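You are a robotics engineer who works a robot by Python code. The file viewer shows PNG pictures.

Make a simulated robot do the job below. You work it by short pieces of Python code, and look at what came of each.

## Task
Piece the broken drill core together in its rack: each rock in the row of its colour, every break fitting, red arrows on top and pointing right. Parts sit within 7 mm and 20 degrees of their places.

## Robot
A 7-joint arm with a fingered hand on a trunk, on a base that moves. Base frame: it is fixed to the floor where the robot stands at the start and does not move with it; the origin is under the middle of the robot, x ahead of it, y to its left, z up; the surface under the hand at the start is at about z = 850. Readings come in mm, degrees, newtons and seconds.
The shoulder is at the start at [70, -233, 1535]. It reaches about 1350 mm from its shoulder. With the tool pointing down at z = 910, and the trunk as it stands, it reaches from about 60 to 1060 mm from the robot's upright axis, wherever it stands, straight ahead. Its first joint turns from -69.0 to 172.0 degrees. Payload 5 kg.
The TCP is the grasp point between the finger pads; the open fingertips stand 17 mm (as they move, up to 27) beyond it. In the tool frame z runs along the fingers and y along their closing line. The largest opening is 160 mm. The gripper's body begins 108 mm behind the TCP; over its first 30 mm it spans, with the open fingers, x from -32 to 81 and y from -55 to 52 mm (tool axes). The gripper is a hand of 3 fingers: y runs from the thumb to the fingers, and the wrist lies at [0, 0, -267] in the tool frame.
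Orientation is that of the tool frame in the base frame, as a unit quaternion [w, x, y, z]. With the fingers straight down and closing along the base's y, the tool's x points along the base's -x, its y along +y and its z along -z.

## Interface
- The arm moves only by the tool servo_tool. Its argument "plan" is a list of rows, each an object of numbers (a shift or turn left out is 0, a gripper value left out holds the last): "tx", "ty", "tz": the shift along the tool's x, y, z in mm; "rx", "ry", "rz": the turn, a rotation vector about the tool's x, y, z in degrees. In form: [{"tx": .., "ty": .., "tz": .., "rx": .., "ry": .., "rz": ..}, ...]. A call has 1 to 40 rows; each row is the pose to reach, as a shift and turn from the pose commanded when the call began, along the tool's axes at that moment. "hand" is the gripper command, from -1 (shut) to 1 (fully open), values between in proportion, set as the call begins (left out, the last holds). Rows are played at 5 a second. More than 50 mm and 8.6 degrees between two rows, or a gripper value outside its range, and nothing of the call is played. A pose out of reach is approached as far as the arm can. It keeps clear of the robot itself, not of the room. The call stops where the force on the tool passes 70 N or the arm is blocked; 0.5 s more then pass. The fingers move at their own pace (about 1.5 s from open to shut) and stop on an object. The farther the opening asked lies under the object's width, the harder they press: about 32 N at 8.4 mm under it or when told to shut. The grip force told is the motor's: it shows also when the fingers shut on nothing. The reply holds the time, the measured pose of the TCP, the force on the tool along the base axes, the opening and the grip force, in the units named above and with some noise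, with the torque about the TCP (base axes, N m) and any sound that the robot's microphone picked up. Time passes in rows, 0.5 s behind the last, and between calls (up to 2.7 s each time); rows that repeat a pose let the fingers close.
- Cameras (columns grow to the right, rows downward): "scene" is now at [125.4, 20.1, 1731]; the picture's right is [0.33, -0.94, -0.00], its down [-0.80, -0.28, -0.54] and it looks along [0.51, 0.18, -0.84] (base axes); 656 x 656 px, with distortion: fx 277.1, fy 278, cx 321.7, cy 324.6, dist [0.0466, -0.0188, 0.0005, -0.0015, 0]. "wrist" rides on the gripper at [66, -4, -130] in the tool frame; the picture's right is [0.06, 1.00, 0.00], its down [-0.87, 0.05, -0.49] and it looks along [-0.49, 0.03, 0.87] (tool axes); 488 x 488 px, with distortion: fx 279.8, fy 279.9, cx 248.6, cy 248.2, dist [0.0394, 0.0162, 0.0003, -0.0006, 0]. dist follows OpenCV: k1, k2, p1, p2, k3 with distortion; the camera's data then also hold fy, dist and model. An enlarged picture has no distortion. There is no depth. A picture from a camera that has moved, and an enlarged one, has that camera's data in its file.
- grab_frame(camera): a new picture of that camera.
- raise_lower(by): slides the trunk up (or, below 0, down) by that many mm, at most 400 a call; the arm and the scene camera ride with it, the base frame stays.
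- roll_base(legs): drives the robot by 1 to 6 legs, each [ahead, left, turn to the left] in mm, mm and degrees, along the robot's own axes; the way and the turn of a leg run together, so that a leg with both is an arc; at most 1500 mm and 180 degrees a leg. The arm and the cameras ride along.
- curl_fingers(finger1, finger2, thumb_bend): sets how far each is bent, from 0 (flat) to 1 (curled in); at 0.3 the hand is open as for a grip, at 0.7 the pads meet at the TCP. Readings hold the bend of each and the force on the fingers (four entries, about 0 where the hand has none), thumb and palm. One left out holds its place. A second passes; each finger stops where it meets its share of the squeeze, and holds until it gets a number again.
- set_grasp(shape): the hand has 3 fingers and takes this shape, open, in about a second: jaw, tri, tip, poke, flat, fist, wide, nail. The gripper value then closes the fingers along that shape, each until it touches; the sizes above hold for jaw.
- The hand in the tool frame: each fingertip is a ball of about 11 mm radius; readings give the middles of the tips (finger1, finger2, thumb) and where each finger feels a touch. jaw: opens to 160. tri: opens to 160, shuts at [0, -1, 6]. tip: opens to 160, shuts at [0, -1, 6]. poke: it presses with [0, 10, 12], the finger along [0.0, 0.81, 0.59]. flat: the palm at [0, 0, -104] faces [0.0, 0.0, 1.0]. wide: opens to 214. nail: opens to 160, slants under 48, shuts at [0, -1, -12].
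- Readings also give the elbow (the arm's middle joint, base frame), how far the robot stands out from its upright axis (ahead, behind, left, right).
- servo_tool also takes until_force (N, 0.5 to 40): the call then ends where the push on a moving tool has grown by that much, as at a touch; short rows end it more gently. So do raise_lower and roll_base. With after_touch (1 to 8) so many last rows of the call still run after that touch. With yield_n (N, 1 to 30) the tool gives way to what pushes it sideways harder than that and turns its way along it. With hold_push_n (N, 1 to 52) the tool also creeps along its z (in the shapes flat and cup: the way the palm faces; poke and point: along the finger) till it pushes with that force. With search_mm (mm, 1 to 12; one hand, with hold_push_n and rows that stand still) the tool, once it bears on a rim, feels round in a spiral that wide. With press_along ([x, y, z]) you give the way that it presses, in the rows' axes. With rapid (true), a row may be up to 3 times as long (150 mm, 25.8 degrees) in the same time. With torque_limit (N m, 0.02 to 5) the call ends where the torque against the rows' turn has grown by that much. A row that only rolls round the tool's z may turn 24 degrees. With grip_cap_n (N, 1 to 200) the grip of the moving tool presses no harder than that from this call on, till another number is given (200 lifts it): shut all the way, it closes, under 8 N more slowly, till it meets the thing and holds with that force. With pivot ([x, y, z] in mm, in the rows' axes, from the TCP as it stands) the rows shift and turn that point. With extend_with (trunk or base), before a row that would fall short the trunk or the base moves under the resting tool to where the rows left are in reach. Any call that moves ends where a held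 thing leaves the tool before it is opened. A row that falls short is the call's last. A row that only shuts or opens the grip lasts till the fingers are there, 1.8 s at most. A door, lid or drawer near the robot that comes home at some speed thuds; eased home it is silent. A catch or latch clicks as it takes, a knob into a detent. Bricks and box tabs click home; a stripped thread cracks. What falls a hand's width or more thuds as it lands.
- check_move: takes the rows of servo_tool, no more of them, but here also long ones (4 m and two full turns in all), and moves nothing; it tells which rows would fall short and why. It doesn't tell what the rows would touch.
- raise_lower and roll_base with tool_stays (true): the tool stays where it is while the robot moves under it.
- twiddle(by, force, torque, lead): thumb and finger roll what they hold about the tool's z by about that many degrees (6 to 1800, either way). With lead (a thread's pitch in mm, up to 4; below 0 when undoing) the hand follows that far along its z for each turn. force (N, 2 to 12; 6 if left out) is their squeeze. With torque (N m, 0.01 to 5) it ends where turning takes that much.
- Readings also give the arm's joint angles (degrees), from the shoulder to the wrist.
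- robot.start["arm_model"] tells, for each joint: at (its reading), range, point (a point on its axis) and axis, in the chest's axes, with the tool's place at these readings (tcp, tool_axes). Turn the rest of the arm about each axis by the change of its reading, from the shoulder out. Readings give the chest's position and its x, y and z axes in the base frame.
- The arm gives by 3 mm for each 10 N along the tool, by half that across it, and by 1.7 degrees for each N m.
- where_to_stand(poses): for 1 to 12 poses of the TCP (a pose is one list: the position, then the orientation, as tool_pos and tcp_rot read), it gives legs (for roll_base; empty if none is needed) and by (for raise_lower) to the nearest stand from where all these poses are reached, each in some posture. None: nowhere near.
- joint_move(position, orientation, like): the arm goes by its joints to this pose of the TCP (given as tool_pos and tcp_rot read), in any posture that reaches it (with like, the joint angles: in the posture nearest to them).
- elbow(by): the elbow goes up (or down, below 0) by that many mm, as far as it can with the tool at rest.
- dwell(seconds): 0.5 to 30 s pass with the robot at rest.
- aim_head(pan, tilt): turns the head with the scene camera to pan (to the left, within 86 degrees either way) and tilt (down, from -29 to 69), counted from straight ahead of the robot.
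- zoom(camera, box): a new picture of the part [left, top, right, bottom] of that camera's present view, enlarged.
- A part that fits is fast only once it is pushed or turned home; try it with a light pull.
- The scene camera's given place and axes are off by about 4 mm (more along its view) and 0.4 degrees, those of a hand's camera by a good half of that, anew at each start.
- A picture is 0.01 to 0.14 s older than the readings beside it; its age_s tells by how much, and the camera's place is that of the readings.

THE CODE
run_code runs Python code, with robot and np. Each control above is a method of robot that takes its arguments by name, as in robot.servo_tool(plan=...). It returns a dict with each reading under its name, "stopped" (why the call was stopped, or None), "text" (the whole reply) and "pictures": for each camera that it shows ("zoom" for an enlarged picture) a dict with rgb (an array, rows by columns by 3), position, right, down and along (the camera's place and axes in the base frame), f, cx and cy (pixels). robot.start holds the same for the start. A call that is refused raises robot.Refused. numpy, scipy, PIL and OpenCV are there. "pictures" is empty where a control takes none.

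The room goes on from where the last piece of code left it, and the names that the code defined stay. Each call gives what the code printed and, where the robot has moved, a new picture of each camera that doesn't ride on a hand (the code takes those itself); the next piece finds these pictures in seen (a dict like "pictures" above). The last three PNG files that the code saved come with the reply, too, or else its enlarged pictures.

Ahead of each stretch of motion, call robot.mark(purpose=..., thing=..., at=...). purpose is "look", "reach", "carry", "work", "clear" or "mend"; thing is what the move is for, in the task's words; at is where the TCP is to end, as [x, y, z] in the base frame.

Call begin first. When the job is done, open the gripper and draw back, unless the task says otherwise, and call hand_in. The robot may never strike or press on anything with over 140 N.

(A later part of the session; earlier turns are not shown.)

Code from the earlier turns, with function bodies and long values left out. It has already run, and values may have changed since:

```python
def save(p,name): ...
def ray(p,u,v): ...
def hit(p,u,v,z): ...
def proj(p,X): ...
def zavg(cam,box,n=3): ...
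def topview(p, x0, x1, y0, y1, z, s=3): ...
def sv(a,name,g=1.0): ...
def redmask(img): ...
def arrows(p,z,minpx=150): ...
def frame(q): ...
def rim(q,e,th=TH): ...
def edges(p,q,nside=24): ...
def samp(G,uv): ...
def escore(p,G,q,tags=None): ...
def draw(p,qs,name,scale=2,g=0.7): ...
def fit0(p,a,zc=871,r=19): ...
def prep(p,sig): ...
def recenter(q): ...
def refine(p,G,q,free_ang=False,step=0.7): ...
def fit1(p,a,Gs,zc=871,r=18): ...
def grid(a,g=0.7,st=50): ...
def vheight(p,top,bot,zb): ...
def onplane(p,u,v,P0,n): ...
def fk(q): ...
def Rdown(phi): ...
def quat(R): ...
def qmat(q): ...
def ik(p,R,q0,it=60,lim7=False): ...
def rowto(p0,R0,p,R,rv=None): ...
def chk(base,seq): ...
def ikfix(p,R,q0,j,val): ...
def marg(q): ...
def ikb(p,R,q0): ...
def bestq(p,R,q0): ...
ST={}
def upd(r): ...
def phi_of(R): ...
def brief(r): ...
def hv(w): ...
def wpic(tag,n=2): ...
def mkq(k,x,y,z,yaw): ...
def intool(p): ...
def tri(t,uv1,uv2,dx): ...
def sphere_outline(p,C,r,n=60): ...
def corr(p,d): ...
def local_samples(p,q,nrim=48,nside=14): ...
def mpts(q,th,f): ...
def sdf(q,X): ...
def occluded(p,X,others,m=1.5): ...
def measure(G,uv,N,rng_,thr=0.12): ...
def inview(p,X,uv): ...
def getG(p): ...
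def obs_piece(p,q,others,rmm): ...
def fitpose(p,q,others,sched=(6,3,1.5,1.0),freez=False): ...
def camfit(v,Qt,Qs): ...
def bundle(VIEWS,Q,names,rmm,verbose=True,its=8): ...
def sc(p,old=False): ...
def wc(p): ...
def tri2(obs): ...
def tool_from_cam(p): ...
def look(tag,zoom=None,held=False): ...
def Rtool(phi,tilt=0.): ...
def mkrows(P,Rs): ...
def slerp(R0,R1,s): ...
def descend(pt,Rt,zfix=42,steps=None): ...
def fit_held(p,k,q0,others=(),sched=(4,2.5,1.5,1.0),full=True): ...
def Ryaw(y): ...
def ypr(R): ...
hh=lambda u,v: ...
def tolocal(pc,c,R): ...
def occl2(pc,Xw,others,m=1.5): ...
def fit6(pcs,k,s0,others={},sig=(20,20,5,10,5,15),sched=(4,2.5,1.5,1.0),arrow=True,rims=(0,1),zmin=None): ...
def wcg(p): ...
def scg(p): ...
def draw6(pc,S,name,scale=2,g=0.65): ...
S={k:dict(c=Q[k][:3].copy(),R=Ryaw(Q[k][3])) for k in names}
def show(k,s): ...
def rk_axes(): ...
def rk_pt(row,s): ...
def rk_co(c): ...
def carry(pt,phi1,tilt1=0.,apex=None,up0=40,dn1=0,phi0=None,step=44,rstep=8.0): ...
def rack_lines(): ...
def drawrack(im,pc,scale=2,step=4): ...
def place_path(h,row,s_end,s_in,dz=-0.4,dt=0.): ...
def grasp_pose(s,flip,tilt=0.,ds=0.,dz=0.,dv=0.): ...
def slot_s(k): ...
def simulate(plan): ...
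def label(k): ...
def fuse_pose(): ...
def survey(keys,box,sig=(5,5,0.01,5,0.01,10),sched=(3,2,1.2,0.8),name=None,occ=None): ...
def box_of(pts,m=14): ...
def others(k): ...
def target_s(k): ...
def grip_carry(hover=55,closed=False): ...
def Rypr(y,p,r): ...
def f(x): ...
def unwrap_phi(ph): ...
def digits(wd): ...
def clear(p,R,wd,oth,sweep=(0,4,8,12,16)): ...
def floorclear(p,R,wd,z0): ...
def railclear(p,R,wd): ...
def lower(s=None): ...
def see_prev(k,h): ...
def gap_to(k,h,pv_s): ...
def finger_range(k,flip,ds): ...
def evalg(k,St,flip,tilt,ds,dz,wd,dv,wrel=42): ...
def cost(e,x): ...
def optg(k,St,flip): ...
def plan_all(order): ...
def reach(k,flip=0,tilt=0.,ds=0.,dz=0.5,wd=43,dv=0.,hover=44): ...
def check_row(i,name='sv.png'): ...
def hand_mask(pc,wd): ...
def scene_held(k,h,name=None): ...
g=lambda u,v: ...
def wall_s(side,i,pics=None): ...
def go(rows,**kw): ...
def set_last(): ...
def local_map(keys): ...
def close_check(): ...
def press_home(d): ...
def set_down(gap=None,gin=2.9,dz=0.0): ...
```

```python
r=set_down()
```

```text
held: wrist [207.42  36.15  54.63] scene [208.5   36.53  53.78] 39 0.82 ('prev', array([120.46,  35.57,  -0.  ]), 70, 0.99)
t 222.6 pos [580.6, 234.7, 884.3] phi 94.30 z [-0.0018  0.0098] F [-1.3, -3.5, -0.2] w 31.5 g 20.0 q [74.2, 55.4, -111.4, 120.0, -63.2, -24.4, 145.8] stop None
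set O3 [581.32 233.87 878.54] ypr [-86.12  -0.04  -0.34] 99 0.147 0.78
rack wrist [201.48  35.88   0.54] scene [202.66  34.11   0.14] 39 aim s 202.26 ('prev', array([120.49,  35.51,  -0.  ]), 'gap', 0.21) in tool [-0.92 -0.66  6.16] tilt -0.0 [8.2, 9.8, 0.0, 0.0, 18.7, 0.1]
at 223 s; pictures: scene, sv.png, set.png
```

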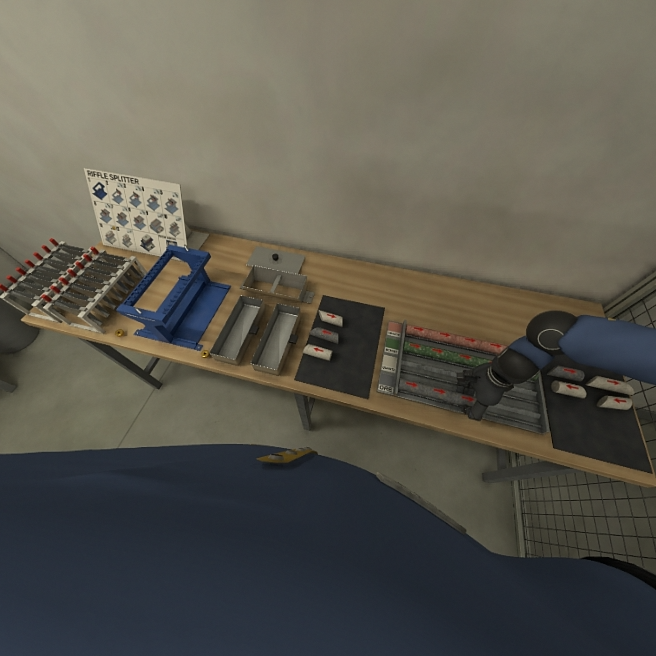

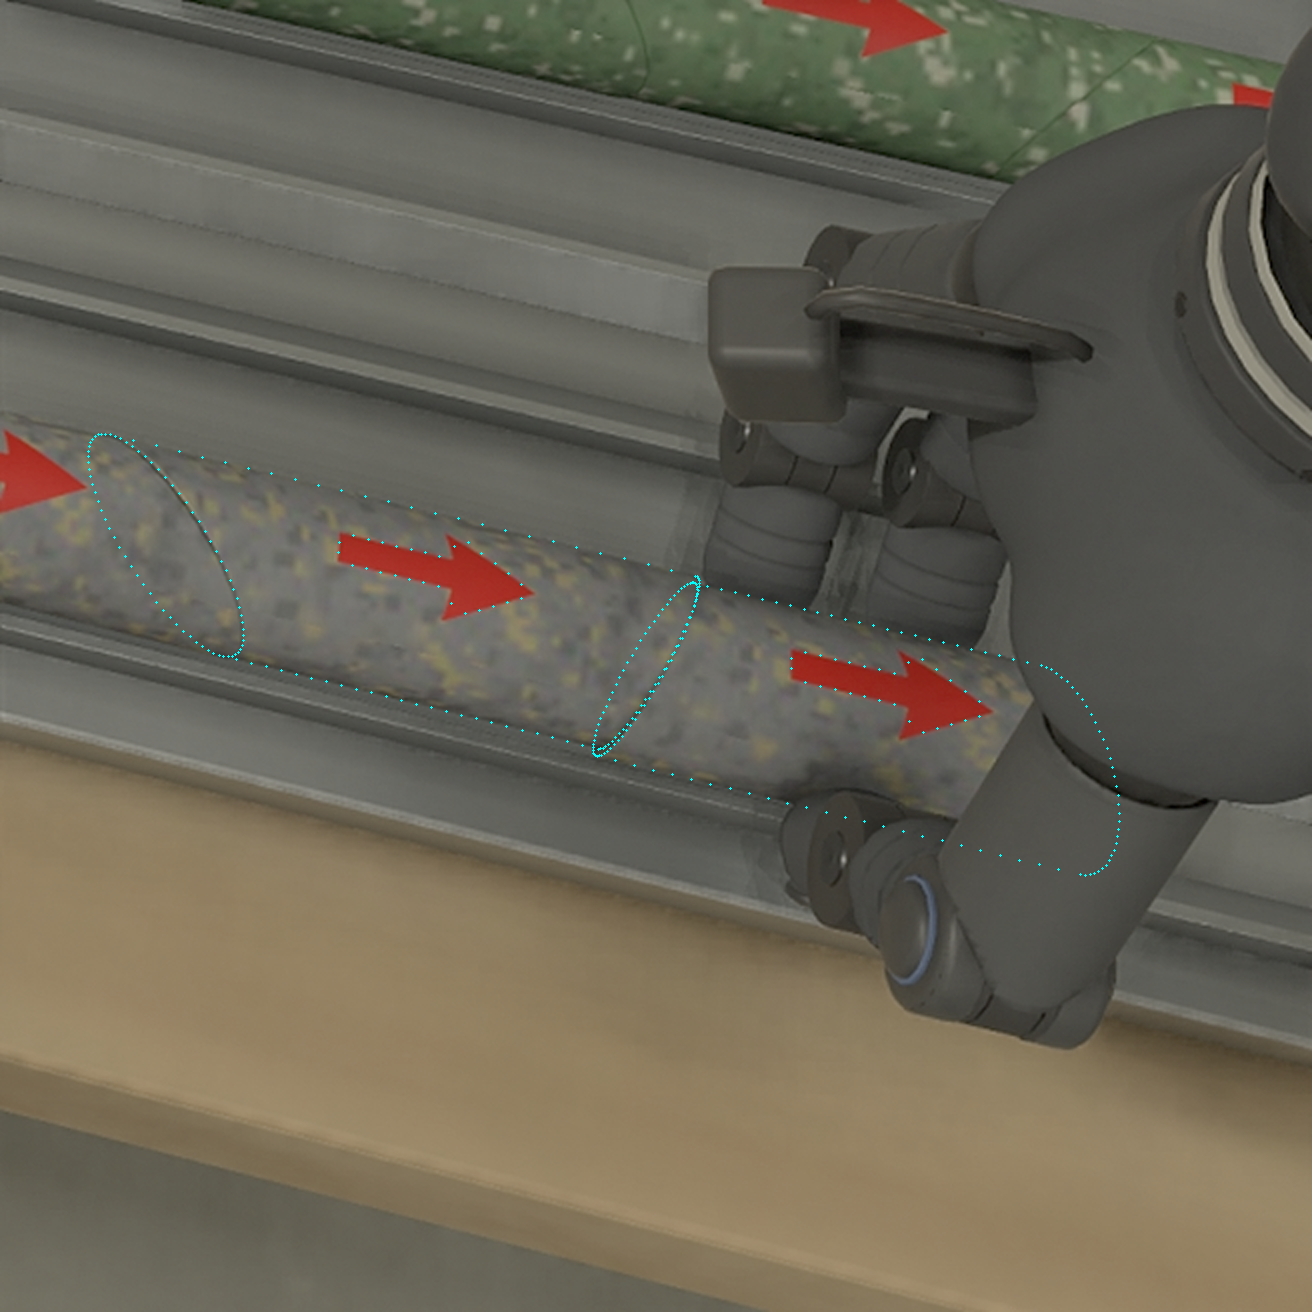

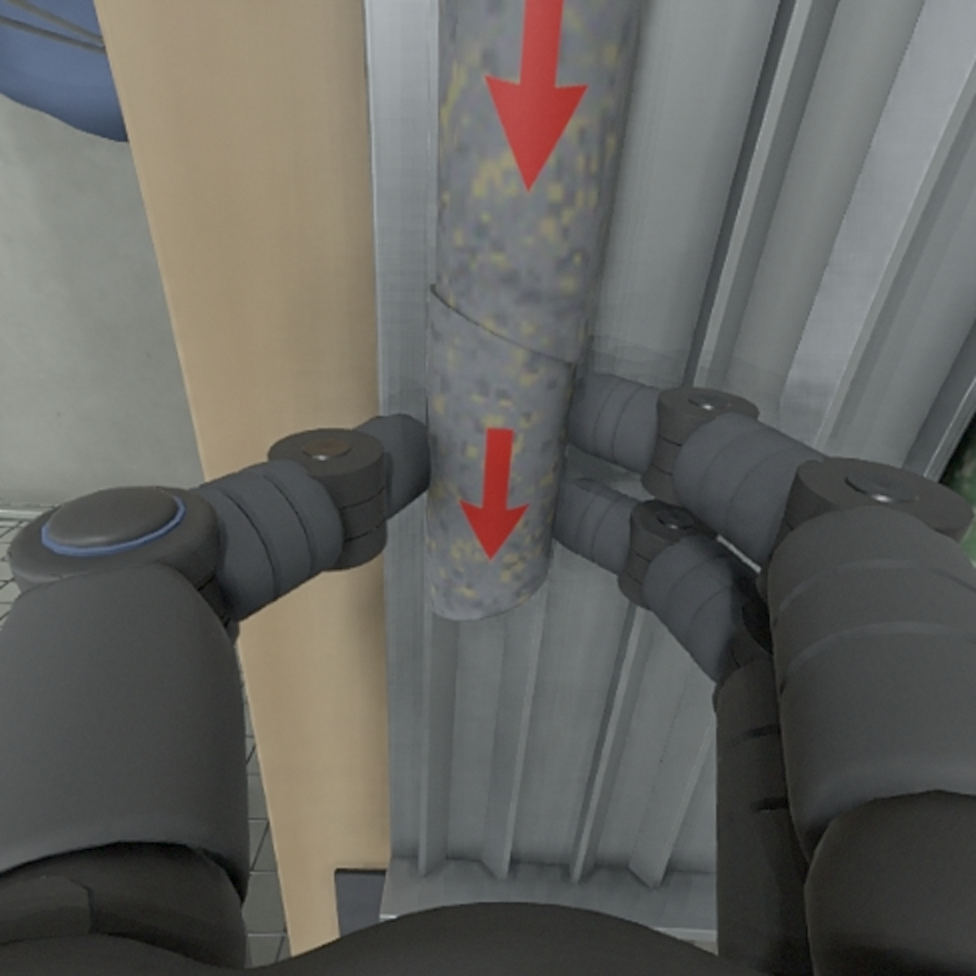

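```python
print(evalg('O2',S,1,-3,0,1,43,0),evalg('O2',S,1,0,0,0.5,43,0))
r=reach('O2',flip=1,tilt=-3,dz=1,wd=43)
```

```text
{'own': (3.6, 3.4), 'nb': (3.1, 5.6), 'fl': 3.2, 'nb2': (65.8, 99), 'rl': (3.7, 1.6, 2.7), 'end': 29.9} {'own': (3.5, 3.4), 'nb': (0.2, 7.0), 'fl': 2.5, 'nb2': (64.0, 99), 'rl': (2.1, 2.3, 3.1), 'end': 29.9}
t 229.4 pos [668.1, 710.8, 922.4] phi -92.68 z [-0.055   0.0055] F [-0.1, 0.6, 1.0] w 43.0 g 0.1 q [85.4, 1.6, -115.9, 95.0, -64.1, -3.8, 5.3] stop None
  O5 s 37.87 dt 0.03 yaw -0.1 roll 0.6 gap 0.37 75 0.93
  O1 s 120.59 dt 0.40 yaw 0.0 roll 0.0 gap 0.56 51 0.98
  O3 s 202.59 dt -0.90 yaw 0.2 roll 0.5 gap 0.04 71 0.82
at 229 s; pictures: scene, w.png, sv.png
```

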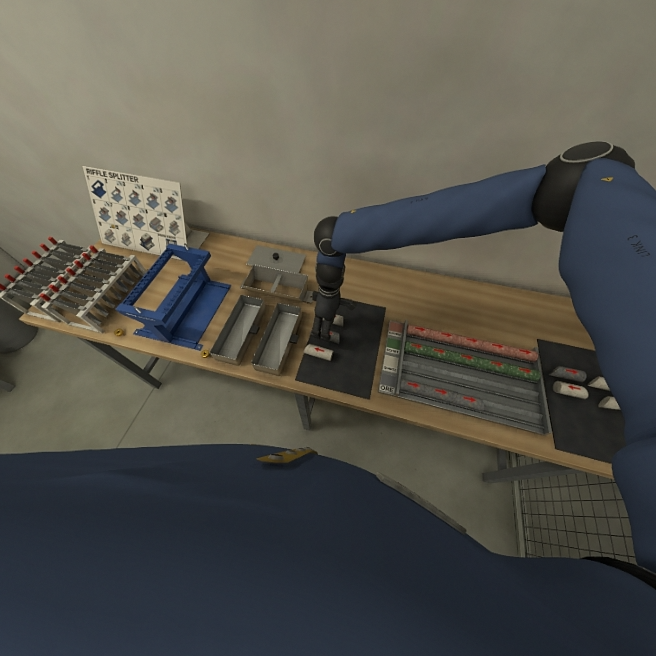

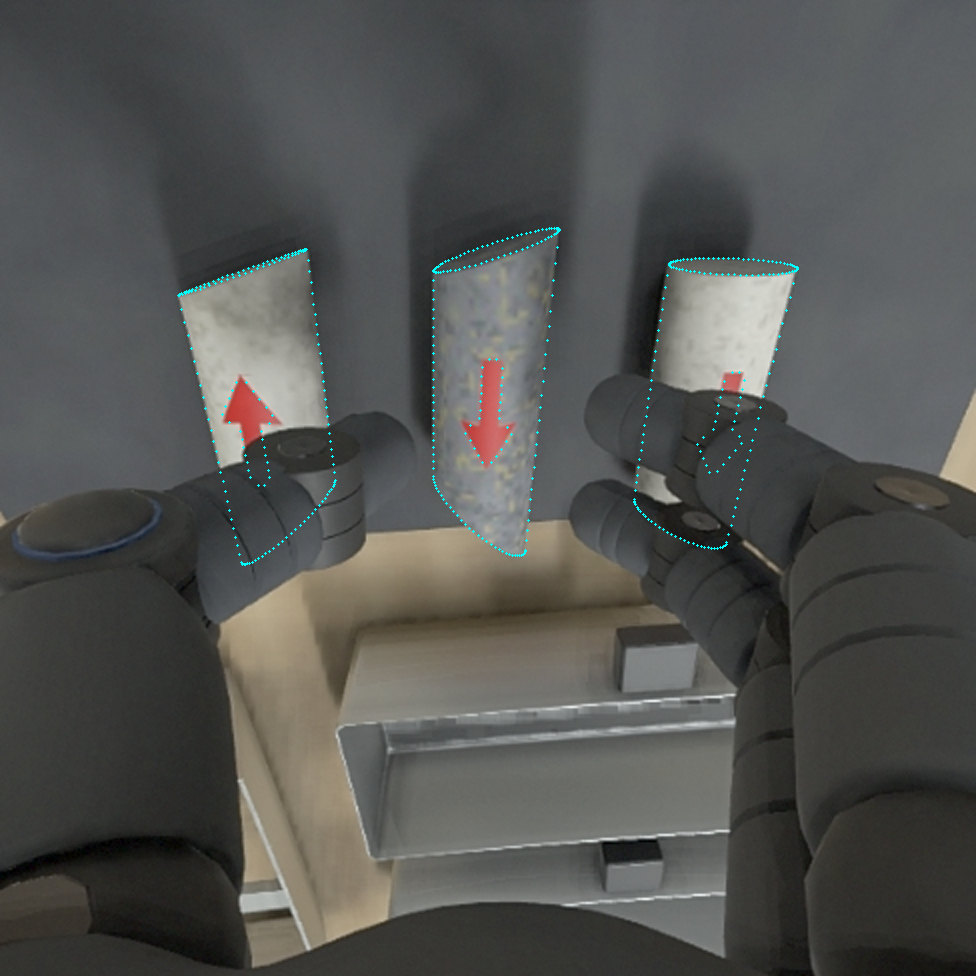

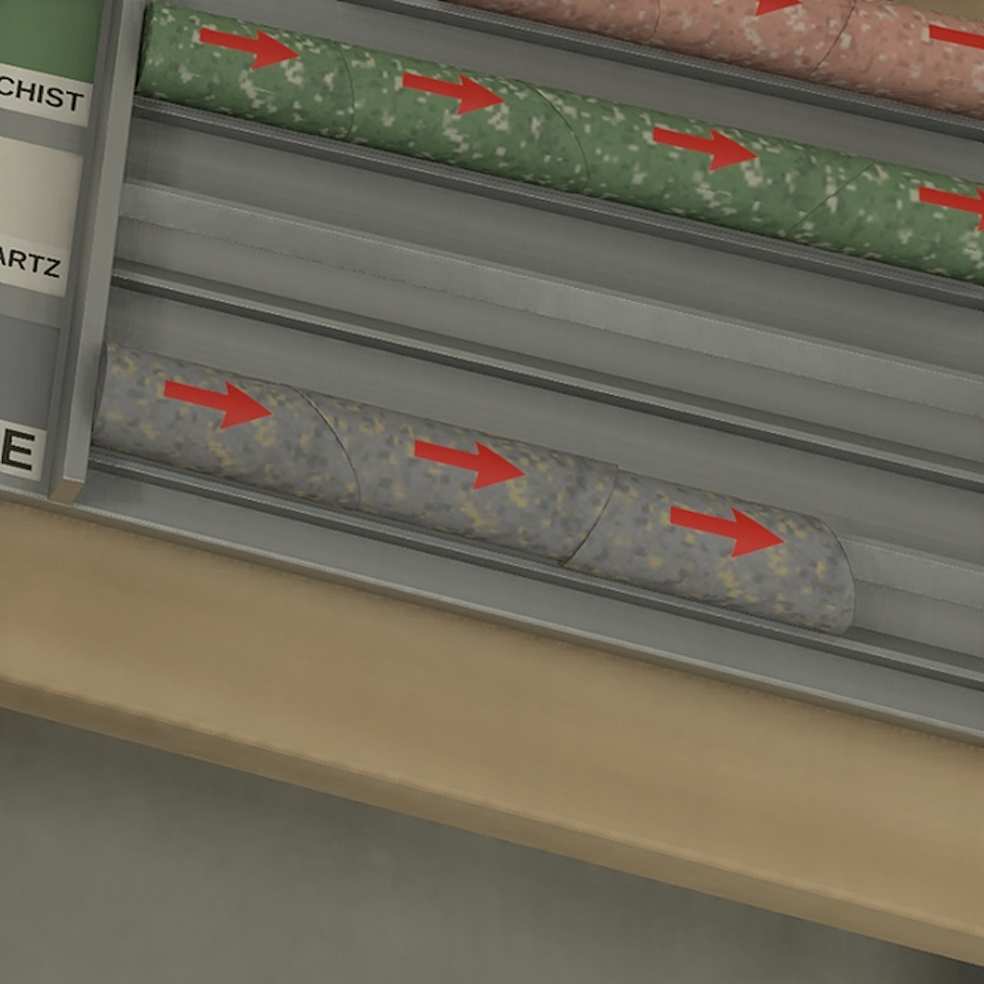

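```python
lower();r=grip_carry()
```

```text
map O2 [667.89 709.86 871.23] ypr [87.48  0.    0.  ] None 0 0
seen O2 [667.99 709.74 871.06] ypr [87.46 -0.   -0.29] 76 0.084 0.92
t 231.9 pos [667.8, 707.9, 879.9] phi -92.68 z [-0.055   0.0055] F [0.0, 0.4, -0.3] w 42.9 g 0.0 q [82.3, 1.2, -117.6, 91.9, -62.2, -5.7, 2.9] stop None
in tool [-1.16 -0.73  7.06] want [-0.   -0.75  6.5 ] roll -0.1 inl 0.89 fingerF [0.1, 0.0, 0.1, 0.0, 0.0, 0.0] None
t 238.8 pos [590.3, 148.3, 940.9] phi 93.96 z [ 0.0539 -0.0038] F [0.2, -0.4, -2.7] w 32.2 g 20.5 q [80.2, 66.1, -111.5, 123.0, -64.2, -22.4, 138.6] stop None
touch [[15.0, 17.6, 4.9], [-15.4, 17.6, 5.8], [-1.0, -17.7, 4.7]]
held O2 [590.79 145.81 934.08] ypr [-86.21  -0.11  -0.68] 103 0.137 0.71
in tool [-1.1  -0.02  6.69] rack [289.97  39.61  56.08]
at 239 s; pictures: scene, low.png, w.png
```

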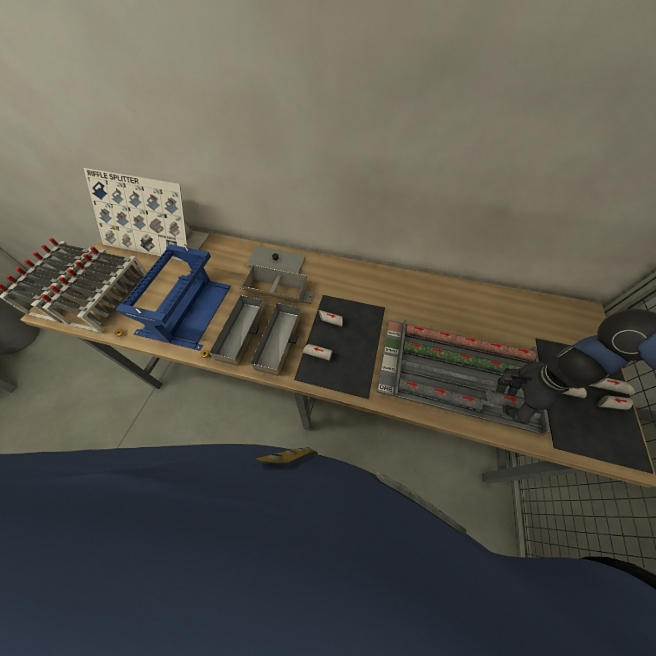

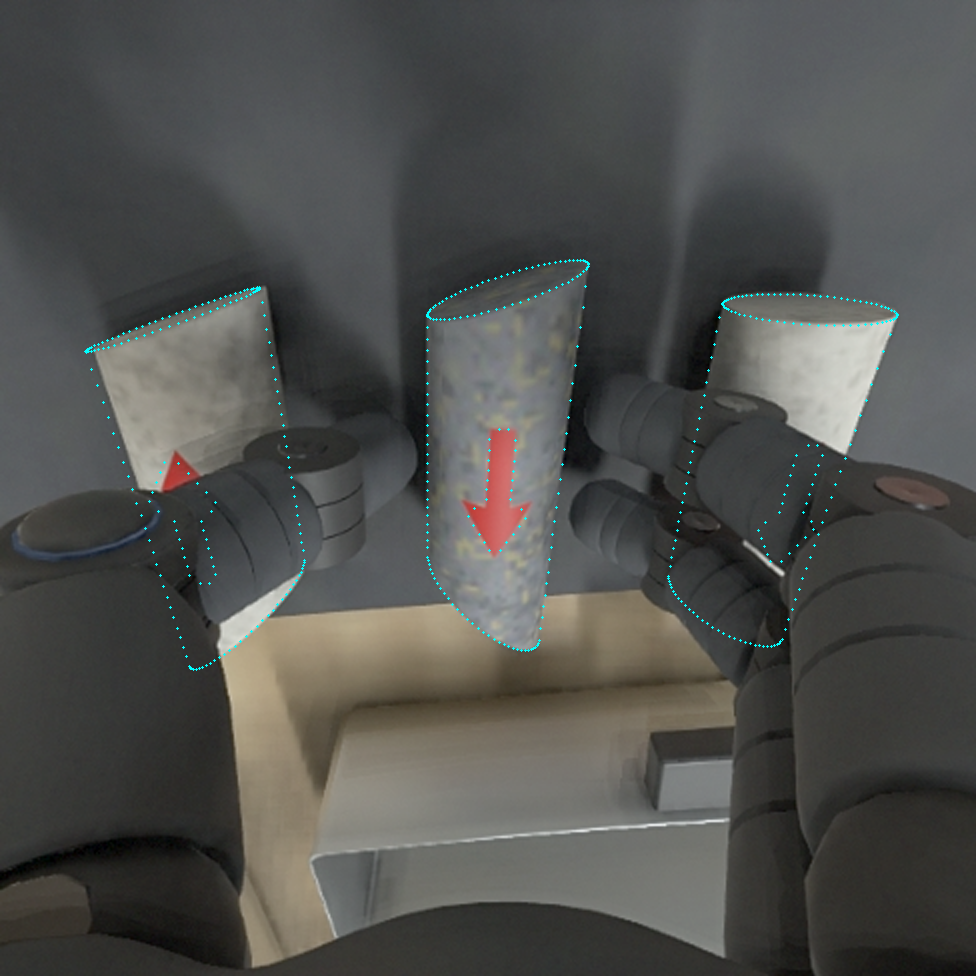

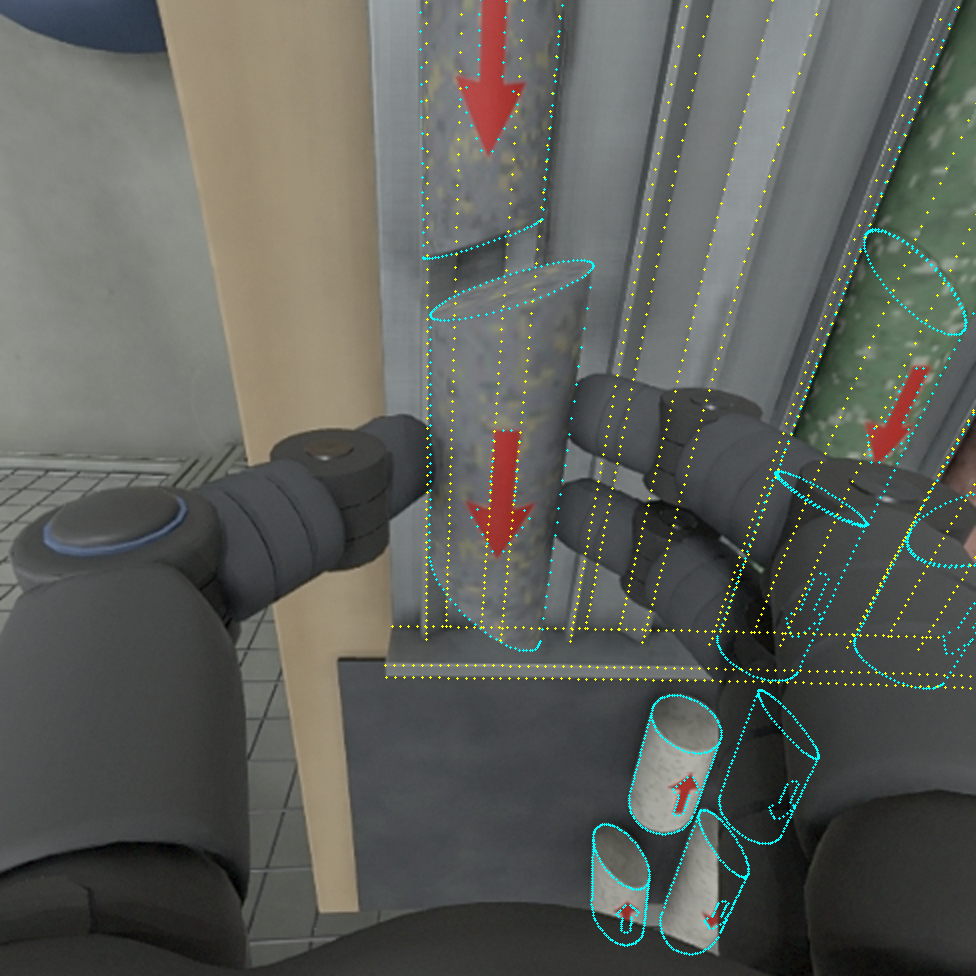

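```python
r=set_down()
```

```text
held: wrist [289.97  39.61  56.42] scene [291.25  39.51  55.53] 55 0.91 ('prev', array([202.78,  34.28,  -0.01]), 67, 0.87)
t 241.2 pos [584.6, 153.3, 885.0] phi 93.89 z [0.0664 0.0037] F [1.3, -4.6, -0.5] w 32.2 g 19.8 q [75.9, 64.4, -113.5, 120.0, -57.7, -26.0, 135.6] stop None
set O2 [585.75 152.27 880.8 ] ypr [-86.31   0.19   0.31] 97 0.13 0.8
rack wrist [283.19  35.     2.8 ] scene [284.78  34.6    0.2 ] 48 aim s 284.52 ('prev', array([202.46,  34.09,  -0.  ]), 'gap', -0.01) in tool [-1.39  0.24  6.93] tilt -3.8 [9.0, 9.4, 0.0, 0.0, 17.1, 0.0]
at 241 s; pictures: scene, sv.png, set.png
```

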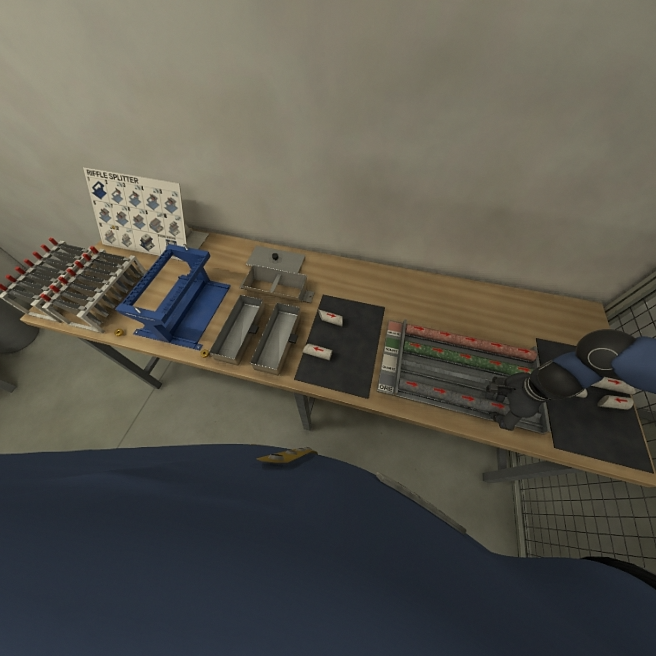

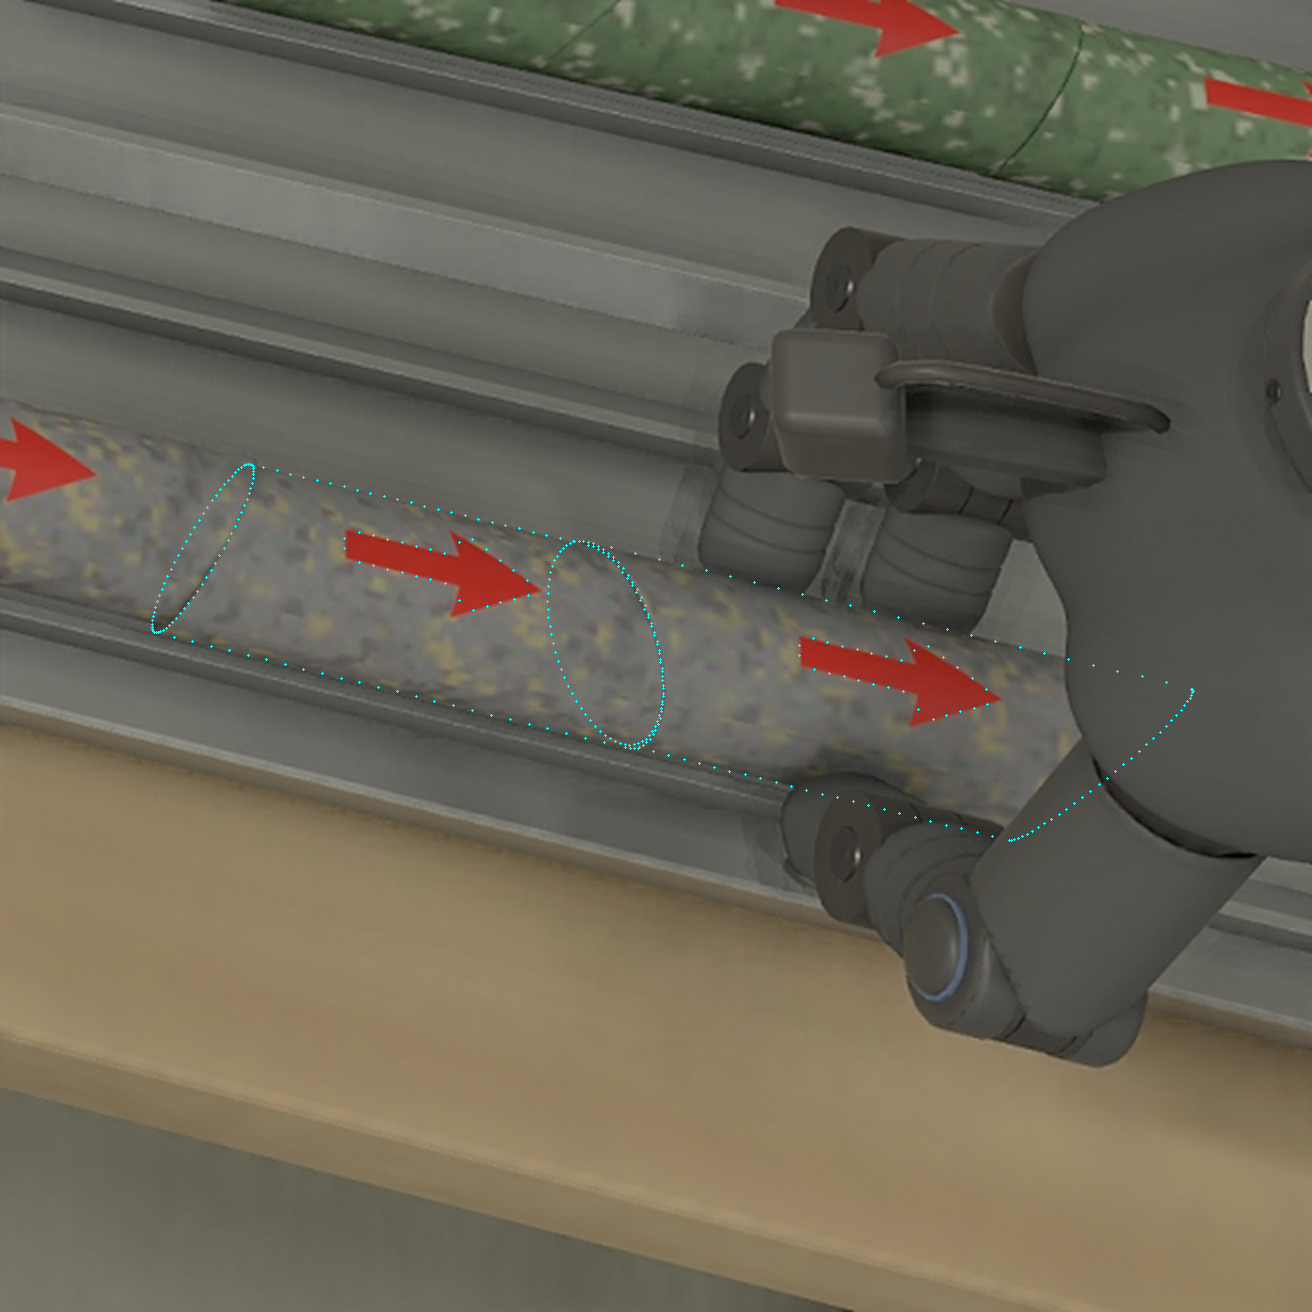

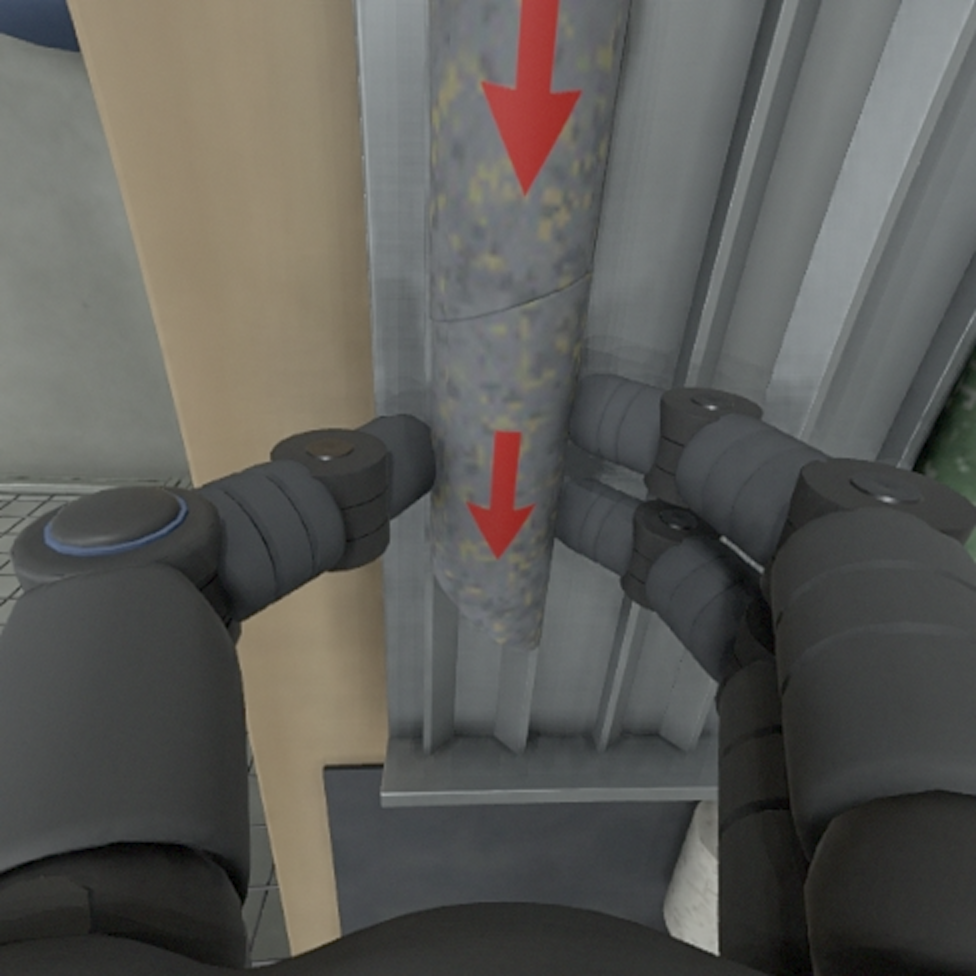

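```python
for a in [(1,9,0,4.5,38,2),(1,9,0,4.5,40,1.5),(1,12,0,4.5,40,1.5),(1,12,0,5,41,1.5),(1,15,0,5,41,1.5),(0,-14,2,6.5,40,-2)]:
    print(a,evalg('O4',S,*a))
```

```text
(1, 9, 0, 4.5, 38, 2) {'own': (2.5, 0.1), 'nb': (58.9, 1.3), 'fl': 1.8, 'nb2': (59.9, 99), 'rl': (1.7, 9.0, 3.0), 'end': 9.9}
(1, 9, 0, 4.5, 40, 1.5) {'own': (3.0, 1.6), 'nb': (59.3, -0.1), 'fl': 1.7, 'nb2': (59.9, 99), 'rl': (1.7, 9.0, 3.0), 'end': 9.9}
(1, 12, 0, 4.5, 40, 1.5) {'own': (2.6, 1.8), 'nb': (59.0, 0.8), 'fl': 0.2, 'nb2': (58.0, 99), 'rl': (0.4, 10.2, 1.8), 'end': 9.9}
(1, 12, 0, 5, 41, 1.5) {'own': (3.1, 2.5), 'nb': (59.3, 0.4), 'fl': 0.6, 'nb2': (58.1, 99), 'rl': (0.8, 10.6, 2.3), 'end': 9.9}
(1, 15, 0, 5, 41, 1.5) {'own': (2.7, 2.7), 'nb': (59.0, 0.8), 'fl': -0.9, 'nb2': (55.8, 99), 'rl': (-0.5, 11.8, 1.1), 'end': 9.9}
(0, -14, 2, 6.5, 40, -2) {'own': (2.1, 3.1), 'nb': (1.8, 59.9), 'fl': 1.8, 'nb2': (99, 53.3), 'rl': (12.6, 1.3, 2.5), 'end': 23.0}
at 241 s; pictures: none, as the robot has not moved
```

```python
r=reach('O4',flip=1,tilt=10,ds=0,dz=4.5,wd=40,dv=1.6)
m=local_map(['O4','W3','W4','W5'])
```

```text
t 245.1 pos [781.8, -63.7, 922.5] phi 95.50 z [-0.1729 -0.0098] F [-0.1, -0.5, -0.9] w 40.7 g 0.2 q [83.8, 56.0, -112.4, 76.0, -71.8, 5.7, 105.1] stop None
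  O5 s 37.83 dt -0.29 yaw -0.8 roll -0.2 gap 0.34 50 0.82
  O1 s 120.33 dt 0.40 yaw 0.0 roll 0.3 gap 1.05 55 0.93
  O3 s 202.68 dt -0.88 yaw 0.1 roll 0.8 gap 0.35 50 0.92
  O2 s 285.18 dt -0.43 yaw -0.0 roll 0.5 gap 0.13 69 0.83
O4 [0.02 1.52 0.48] [-0.6 -0.  -0.1] 210 0.87
W3 [0.08 1.91 0.22] [ 0.  -0.   0.8] 88 0.9
W4 [0.17 2.13 0.25] [-0.1  0.   0.2] 146 0.84
W5 [0.06 1.85 0.19] [ 0.  -0.   0.8] 130 0.83
at 245 s; pictures: scene, w.png, sv.png
```

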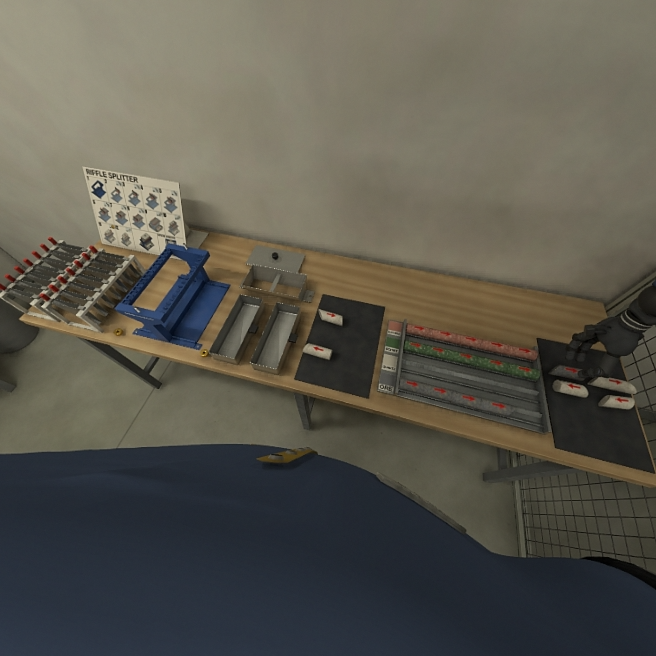

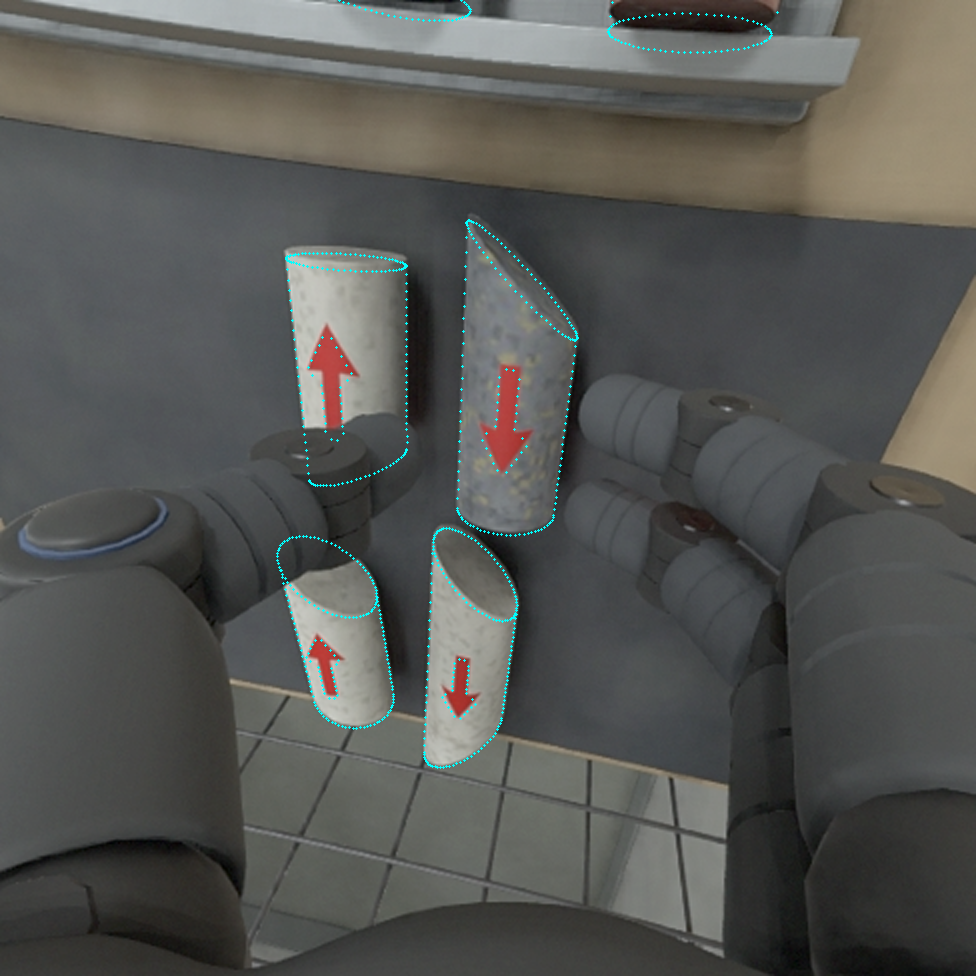

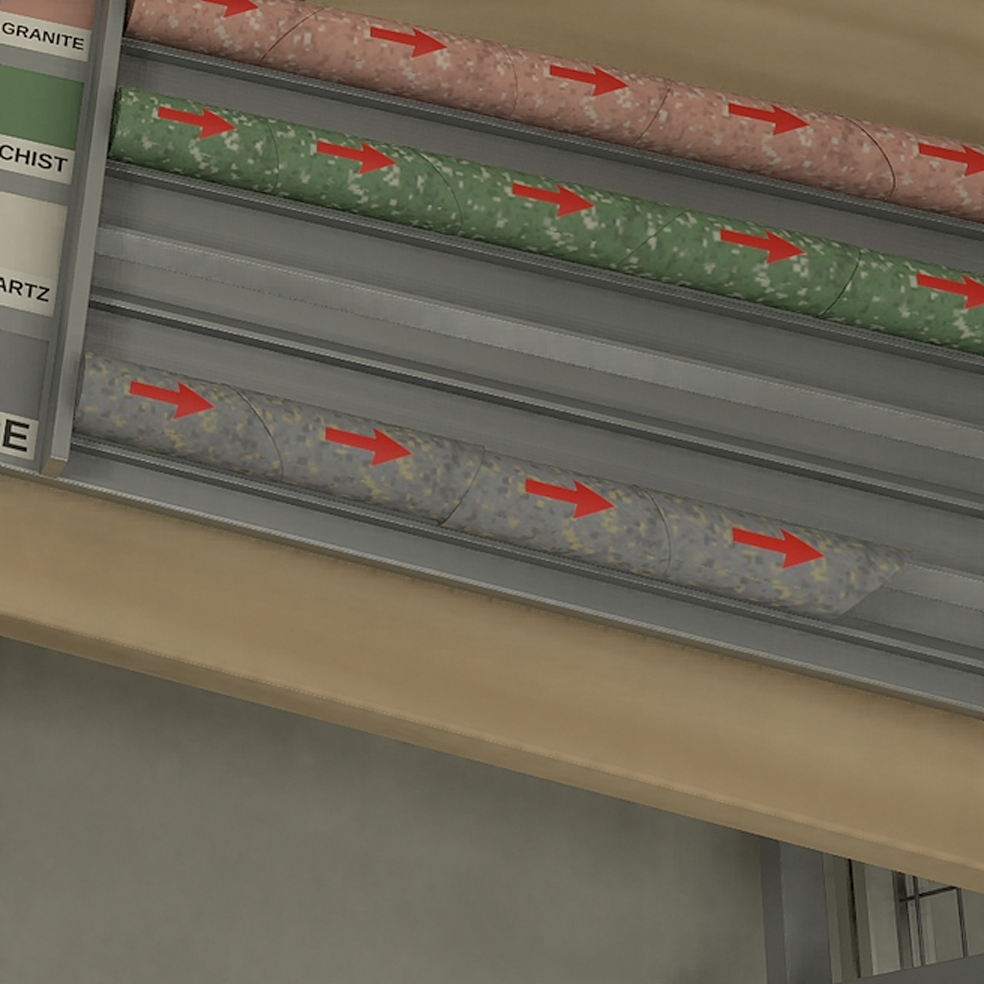

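```python
St={**S,**{k:dict(c=v['c']*[1,1,0]+[0,0,871.2],R=Ryaw(ypr(v['R'])[0])) for k,v in m.items()}}
for a in [(1,10,0,4.5,40.7,1.6),(1,10,2,4.5,40.7,2.2),(1,11,2,5,40.7,2.2),(1,10,2,5,40.7,2.4),(1,12,2,5.5,40.7,2.2)]:
    print(a,evalg('O4',St,*a))
```

```text
(1, 10, 0, 4.5, 40.7, 1.6) {'own': (3.4, 1.9), 'nb': (58.5, -0.1), 'fl': 1.1, 'nb2': (59.3, 99), 'rl': (1.3, 9.4, 2.6), 'end': 9.9}
(1, 10, 2, 4.5, 40.7, 2.2) {'own': (4.0, 1.3), 'nb': (57.4, 0.5), 'fl': 1.0, 'nb2': (59.3, 99), 'rl': (1.3, 9.4, 2.6), 'end': 11.9}
(1, 11, 2, 5, 40.7, 2.2) {'own': (3.8, 1.5), 'nb': (57.3, 0.9), 'fl': 1.0, 'nb2': (58.8, 99), 'rl': (1.2, 10.2, 2.7), 'end': 11.9}
(1, 10, 2, 5, 40.7, 2.4) {'own': (4.1, 1.3), 'nb': (57.5, 0.8), 'fl': 1.5, 'nb2': (59.4, 99), 'rl': (1.7, 9.9, 3.1), 'end': 11.9}
(1, 12, 2, 5.5, 40.7, 2.2) {'own': (3.7, 1.8), 'nb': (57.2, 1.3), 'fl': 1.0, 'nb2': (58.3, 99), 'rl': (1.2, 11.1, 2.8), 'end': 11.9}
at 245 s; pictures: none, as the robot has not moved
```

```python
ST['G'].update(ds=2,dz=4.7,dv=2.1)
lower(m['O4'])
```

```text
map O4 [779.7 -64.3 871.2] ypr [-84.6   0.    0. ] None 0 0
seen O4 [779.72 -62.78 871.68] ypr [-85.21  -0.    -0.06] 210 0.124 0.87
t 247.4 pos [784.4, -64.6, 880.1] phi 94.88 z [-0.1728 -0.0144] F [-0.3, 1.0, 0.6] w 40.8 g 0.1 q [80.2, 54.0, -112.8, 72.4, -68.5, 5.5, 104.8] stop None
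in tool [ 2.15 -2.46  8.47] want [ 2.   -1.98 10.13] roll -0.1 inl 0.91 fingerF [0.0, 0.0, 0.1, 0.0, 0.3, 0.1] None
at 247 s; pictures: scene, low.png
```

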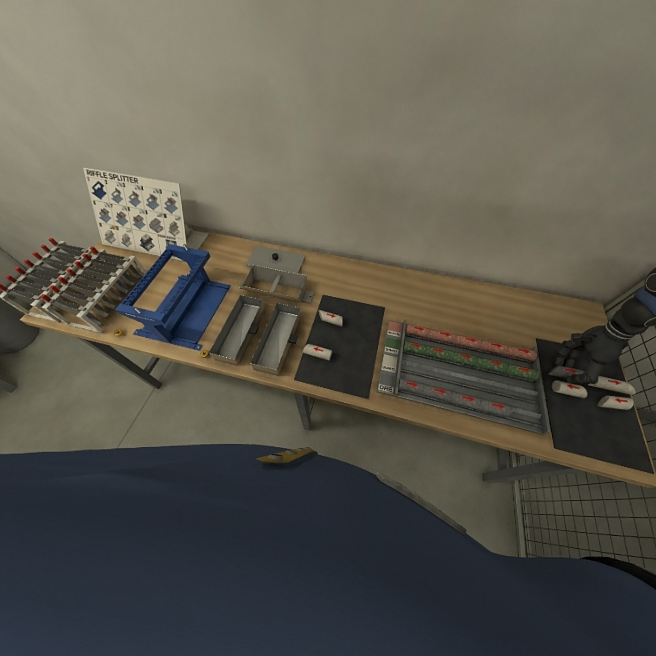

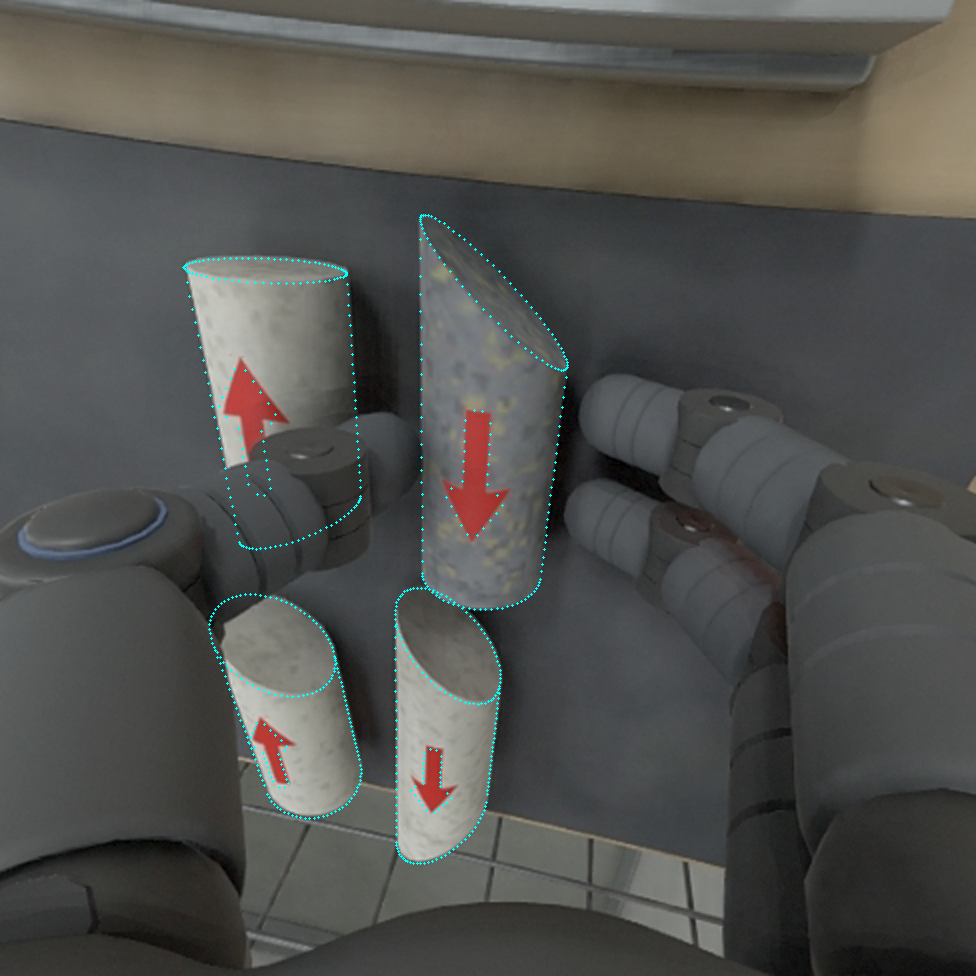

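```python
close_check();r=grip_carry(closed=True)
```

```text
t 248.7 pos [783.2, -64.2, 879.0] phi 94.96 z [-0.1729 -0.0145] F [0.1, -0.1, 1.1] w 31.7 g 19.8 q [80.2, 54.0, -112.7, 72.7, -68.5, 5.4, 104.9] stop None
[[14.8, 16.1, 7.2], [-15.2, 15.9, 6.9], [0.0, -18.1, 6.3]] [7.6, 8.9, 0.0, 0.0, 16.5, 0.0] [[14.4, 22.9, 5.6], [-14.6, 23.4, 7.1], [-0.2, -27.7, 3.5]]
gripped [778.98 -63.6  872.07] ypr [-85.2   -0.12  -0.54] 104 0.096 0.85
in tool [ 1.49 -1.82  8.49]
t 251.4 pos [593.5, 60.4, 943.6] phi 94.06 z [-0.173  -0.0104] F [0.1, -0.3, -3.5] w 31.0 g 20.6 q [82.0, 67.2, -110.7, 111.3, -72.5, -6.8, 128.9] stop None
touch [[15.1, 16.1, 6.7], [-15.1, 15.3, 7.2], [-0.4, -18.9, 6.0]]
held O4 [590.1   60.92 935.12] ypr [-86.25  -0.43  -0.8 ] 103 0.086 0.81
in tool [ 1.31 -1.92  9.31] rack [374.63  33.41  57.12]
at 251 s; pictures: scene, w.png
```

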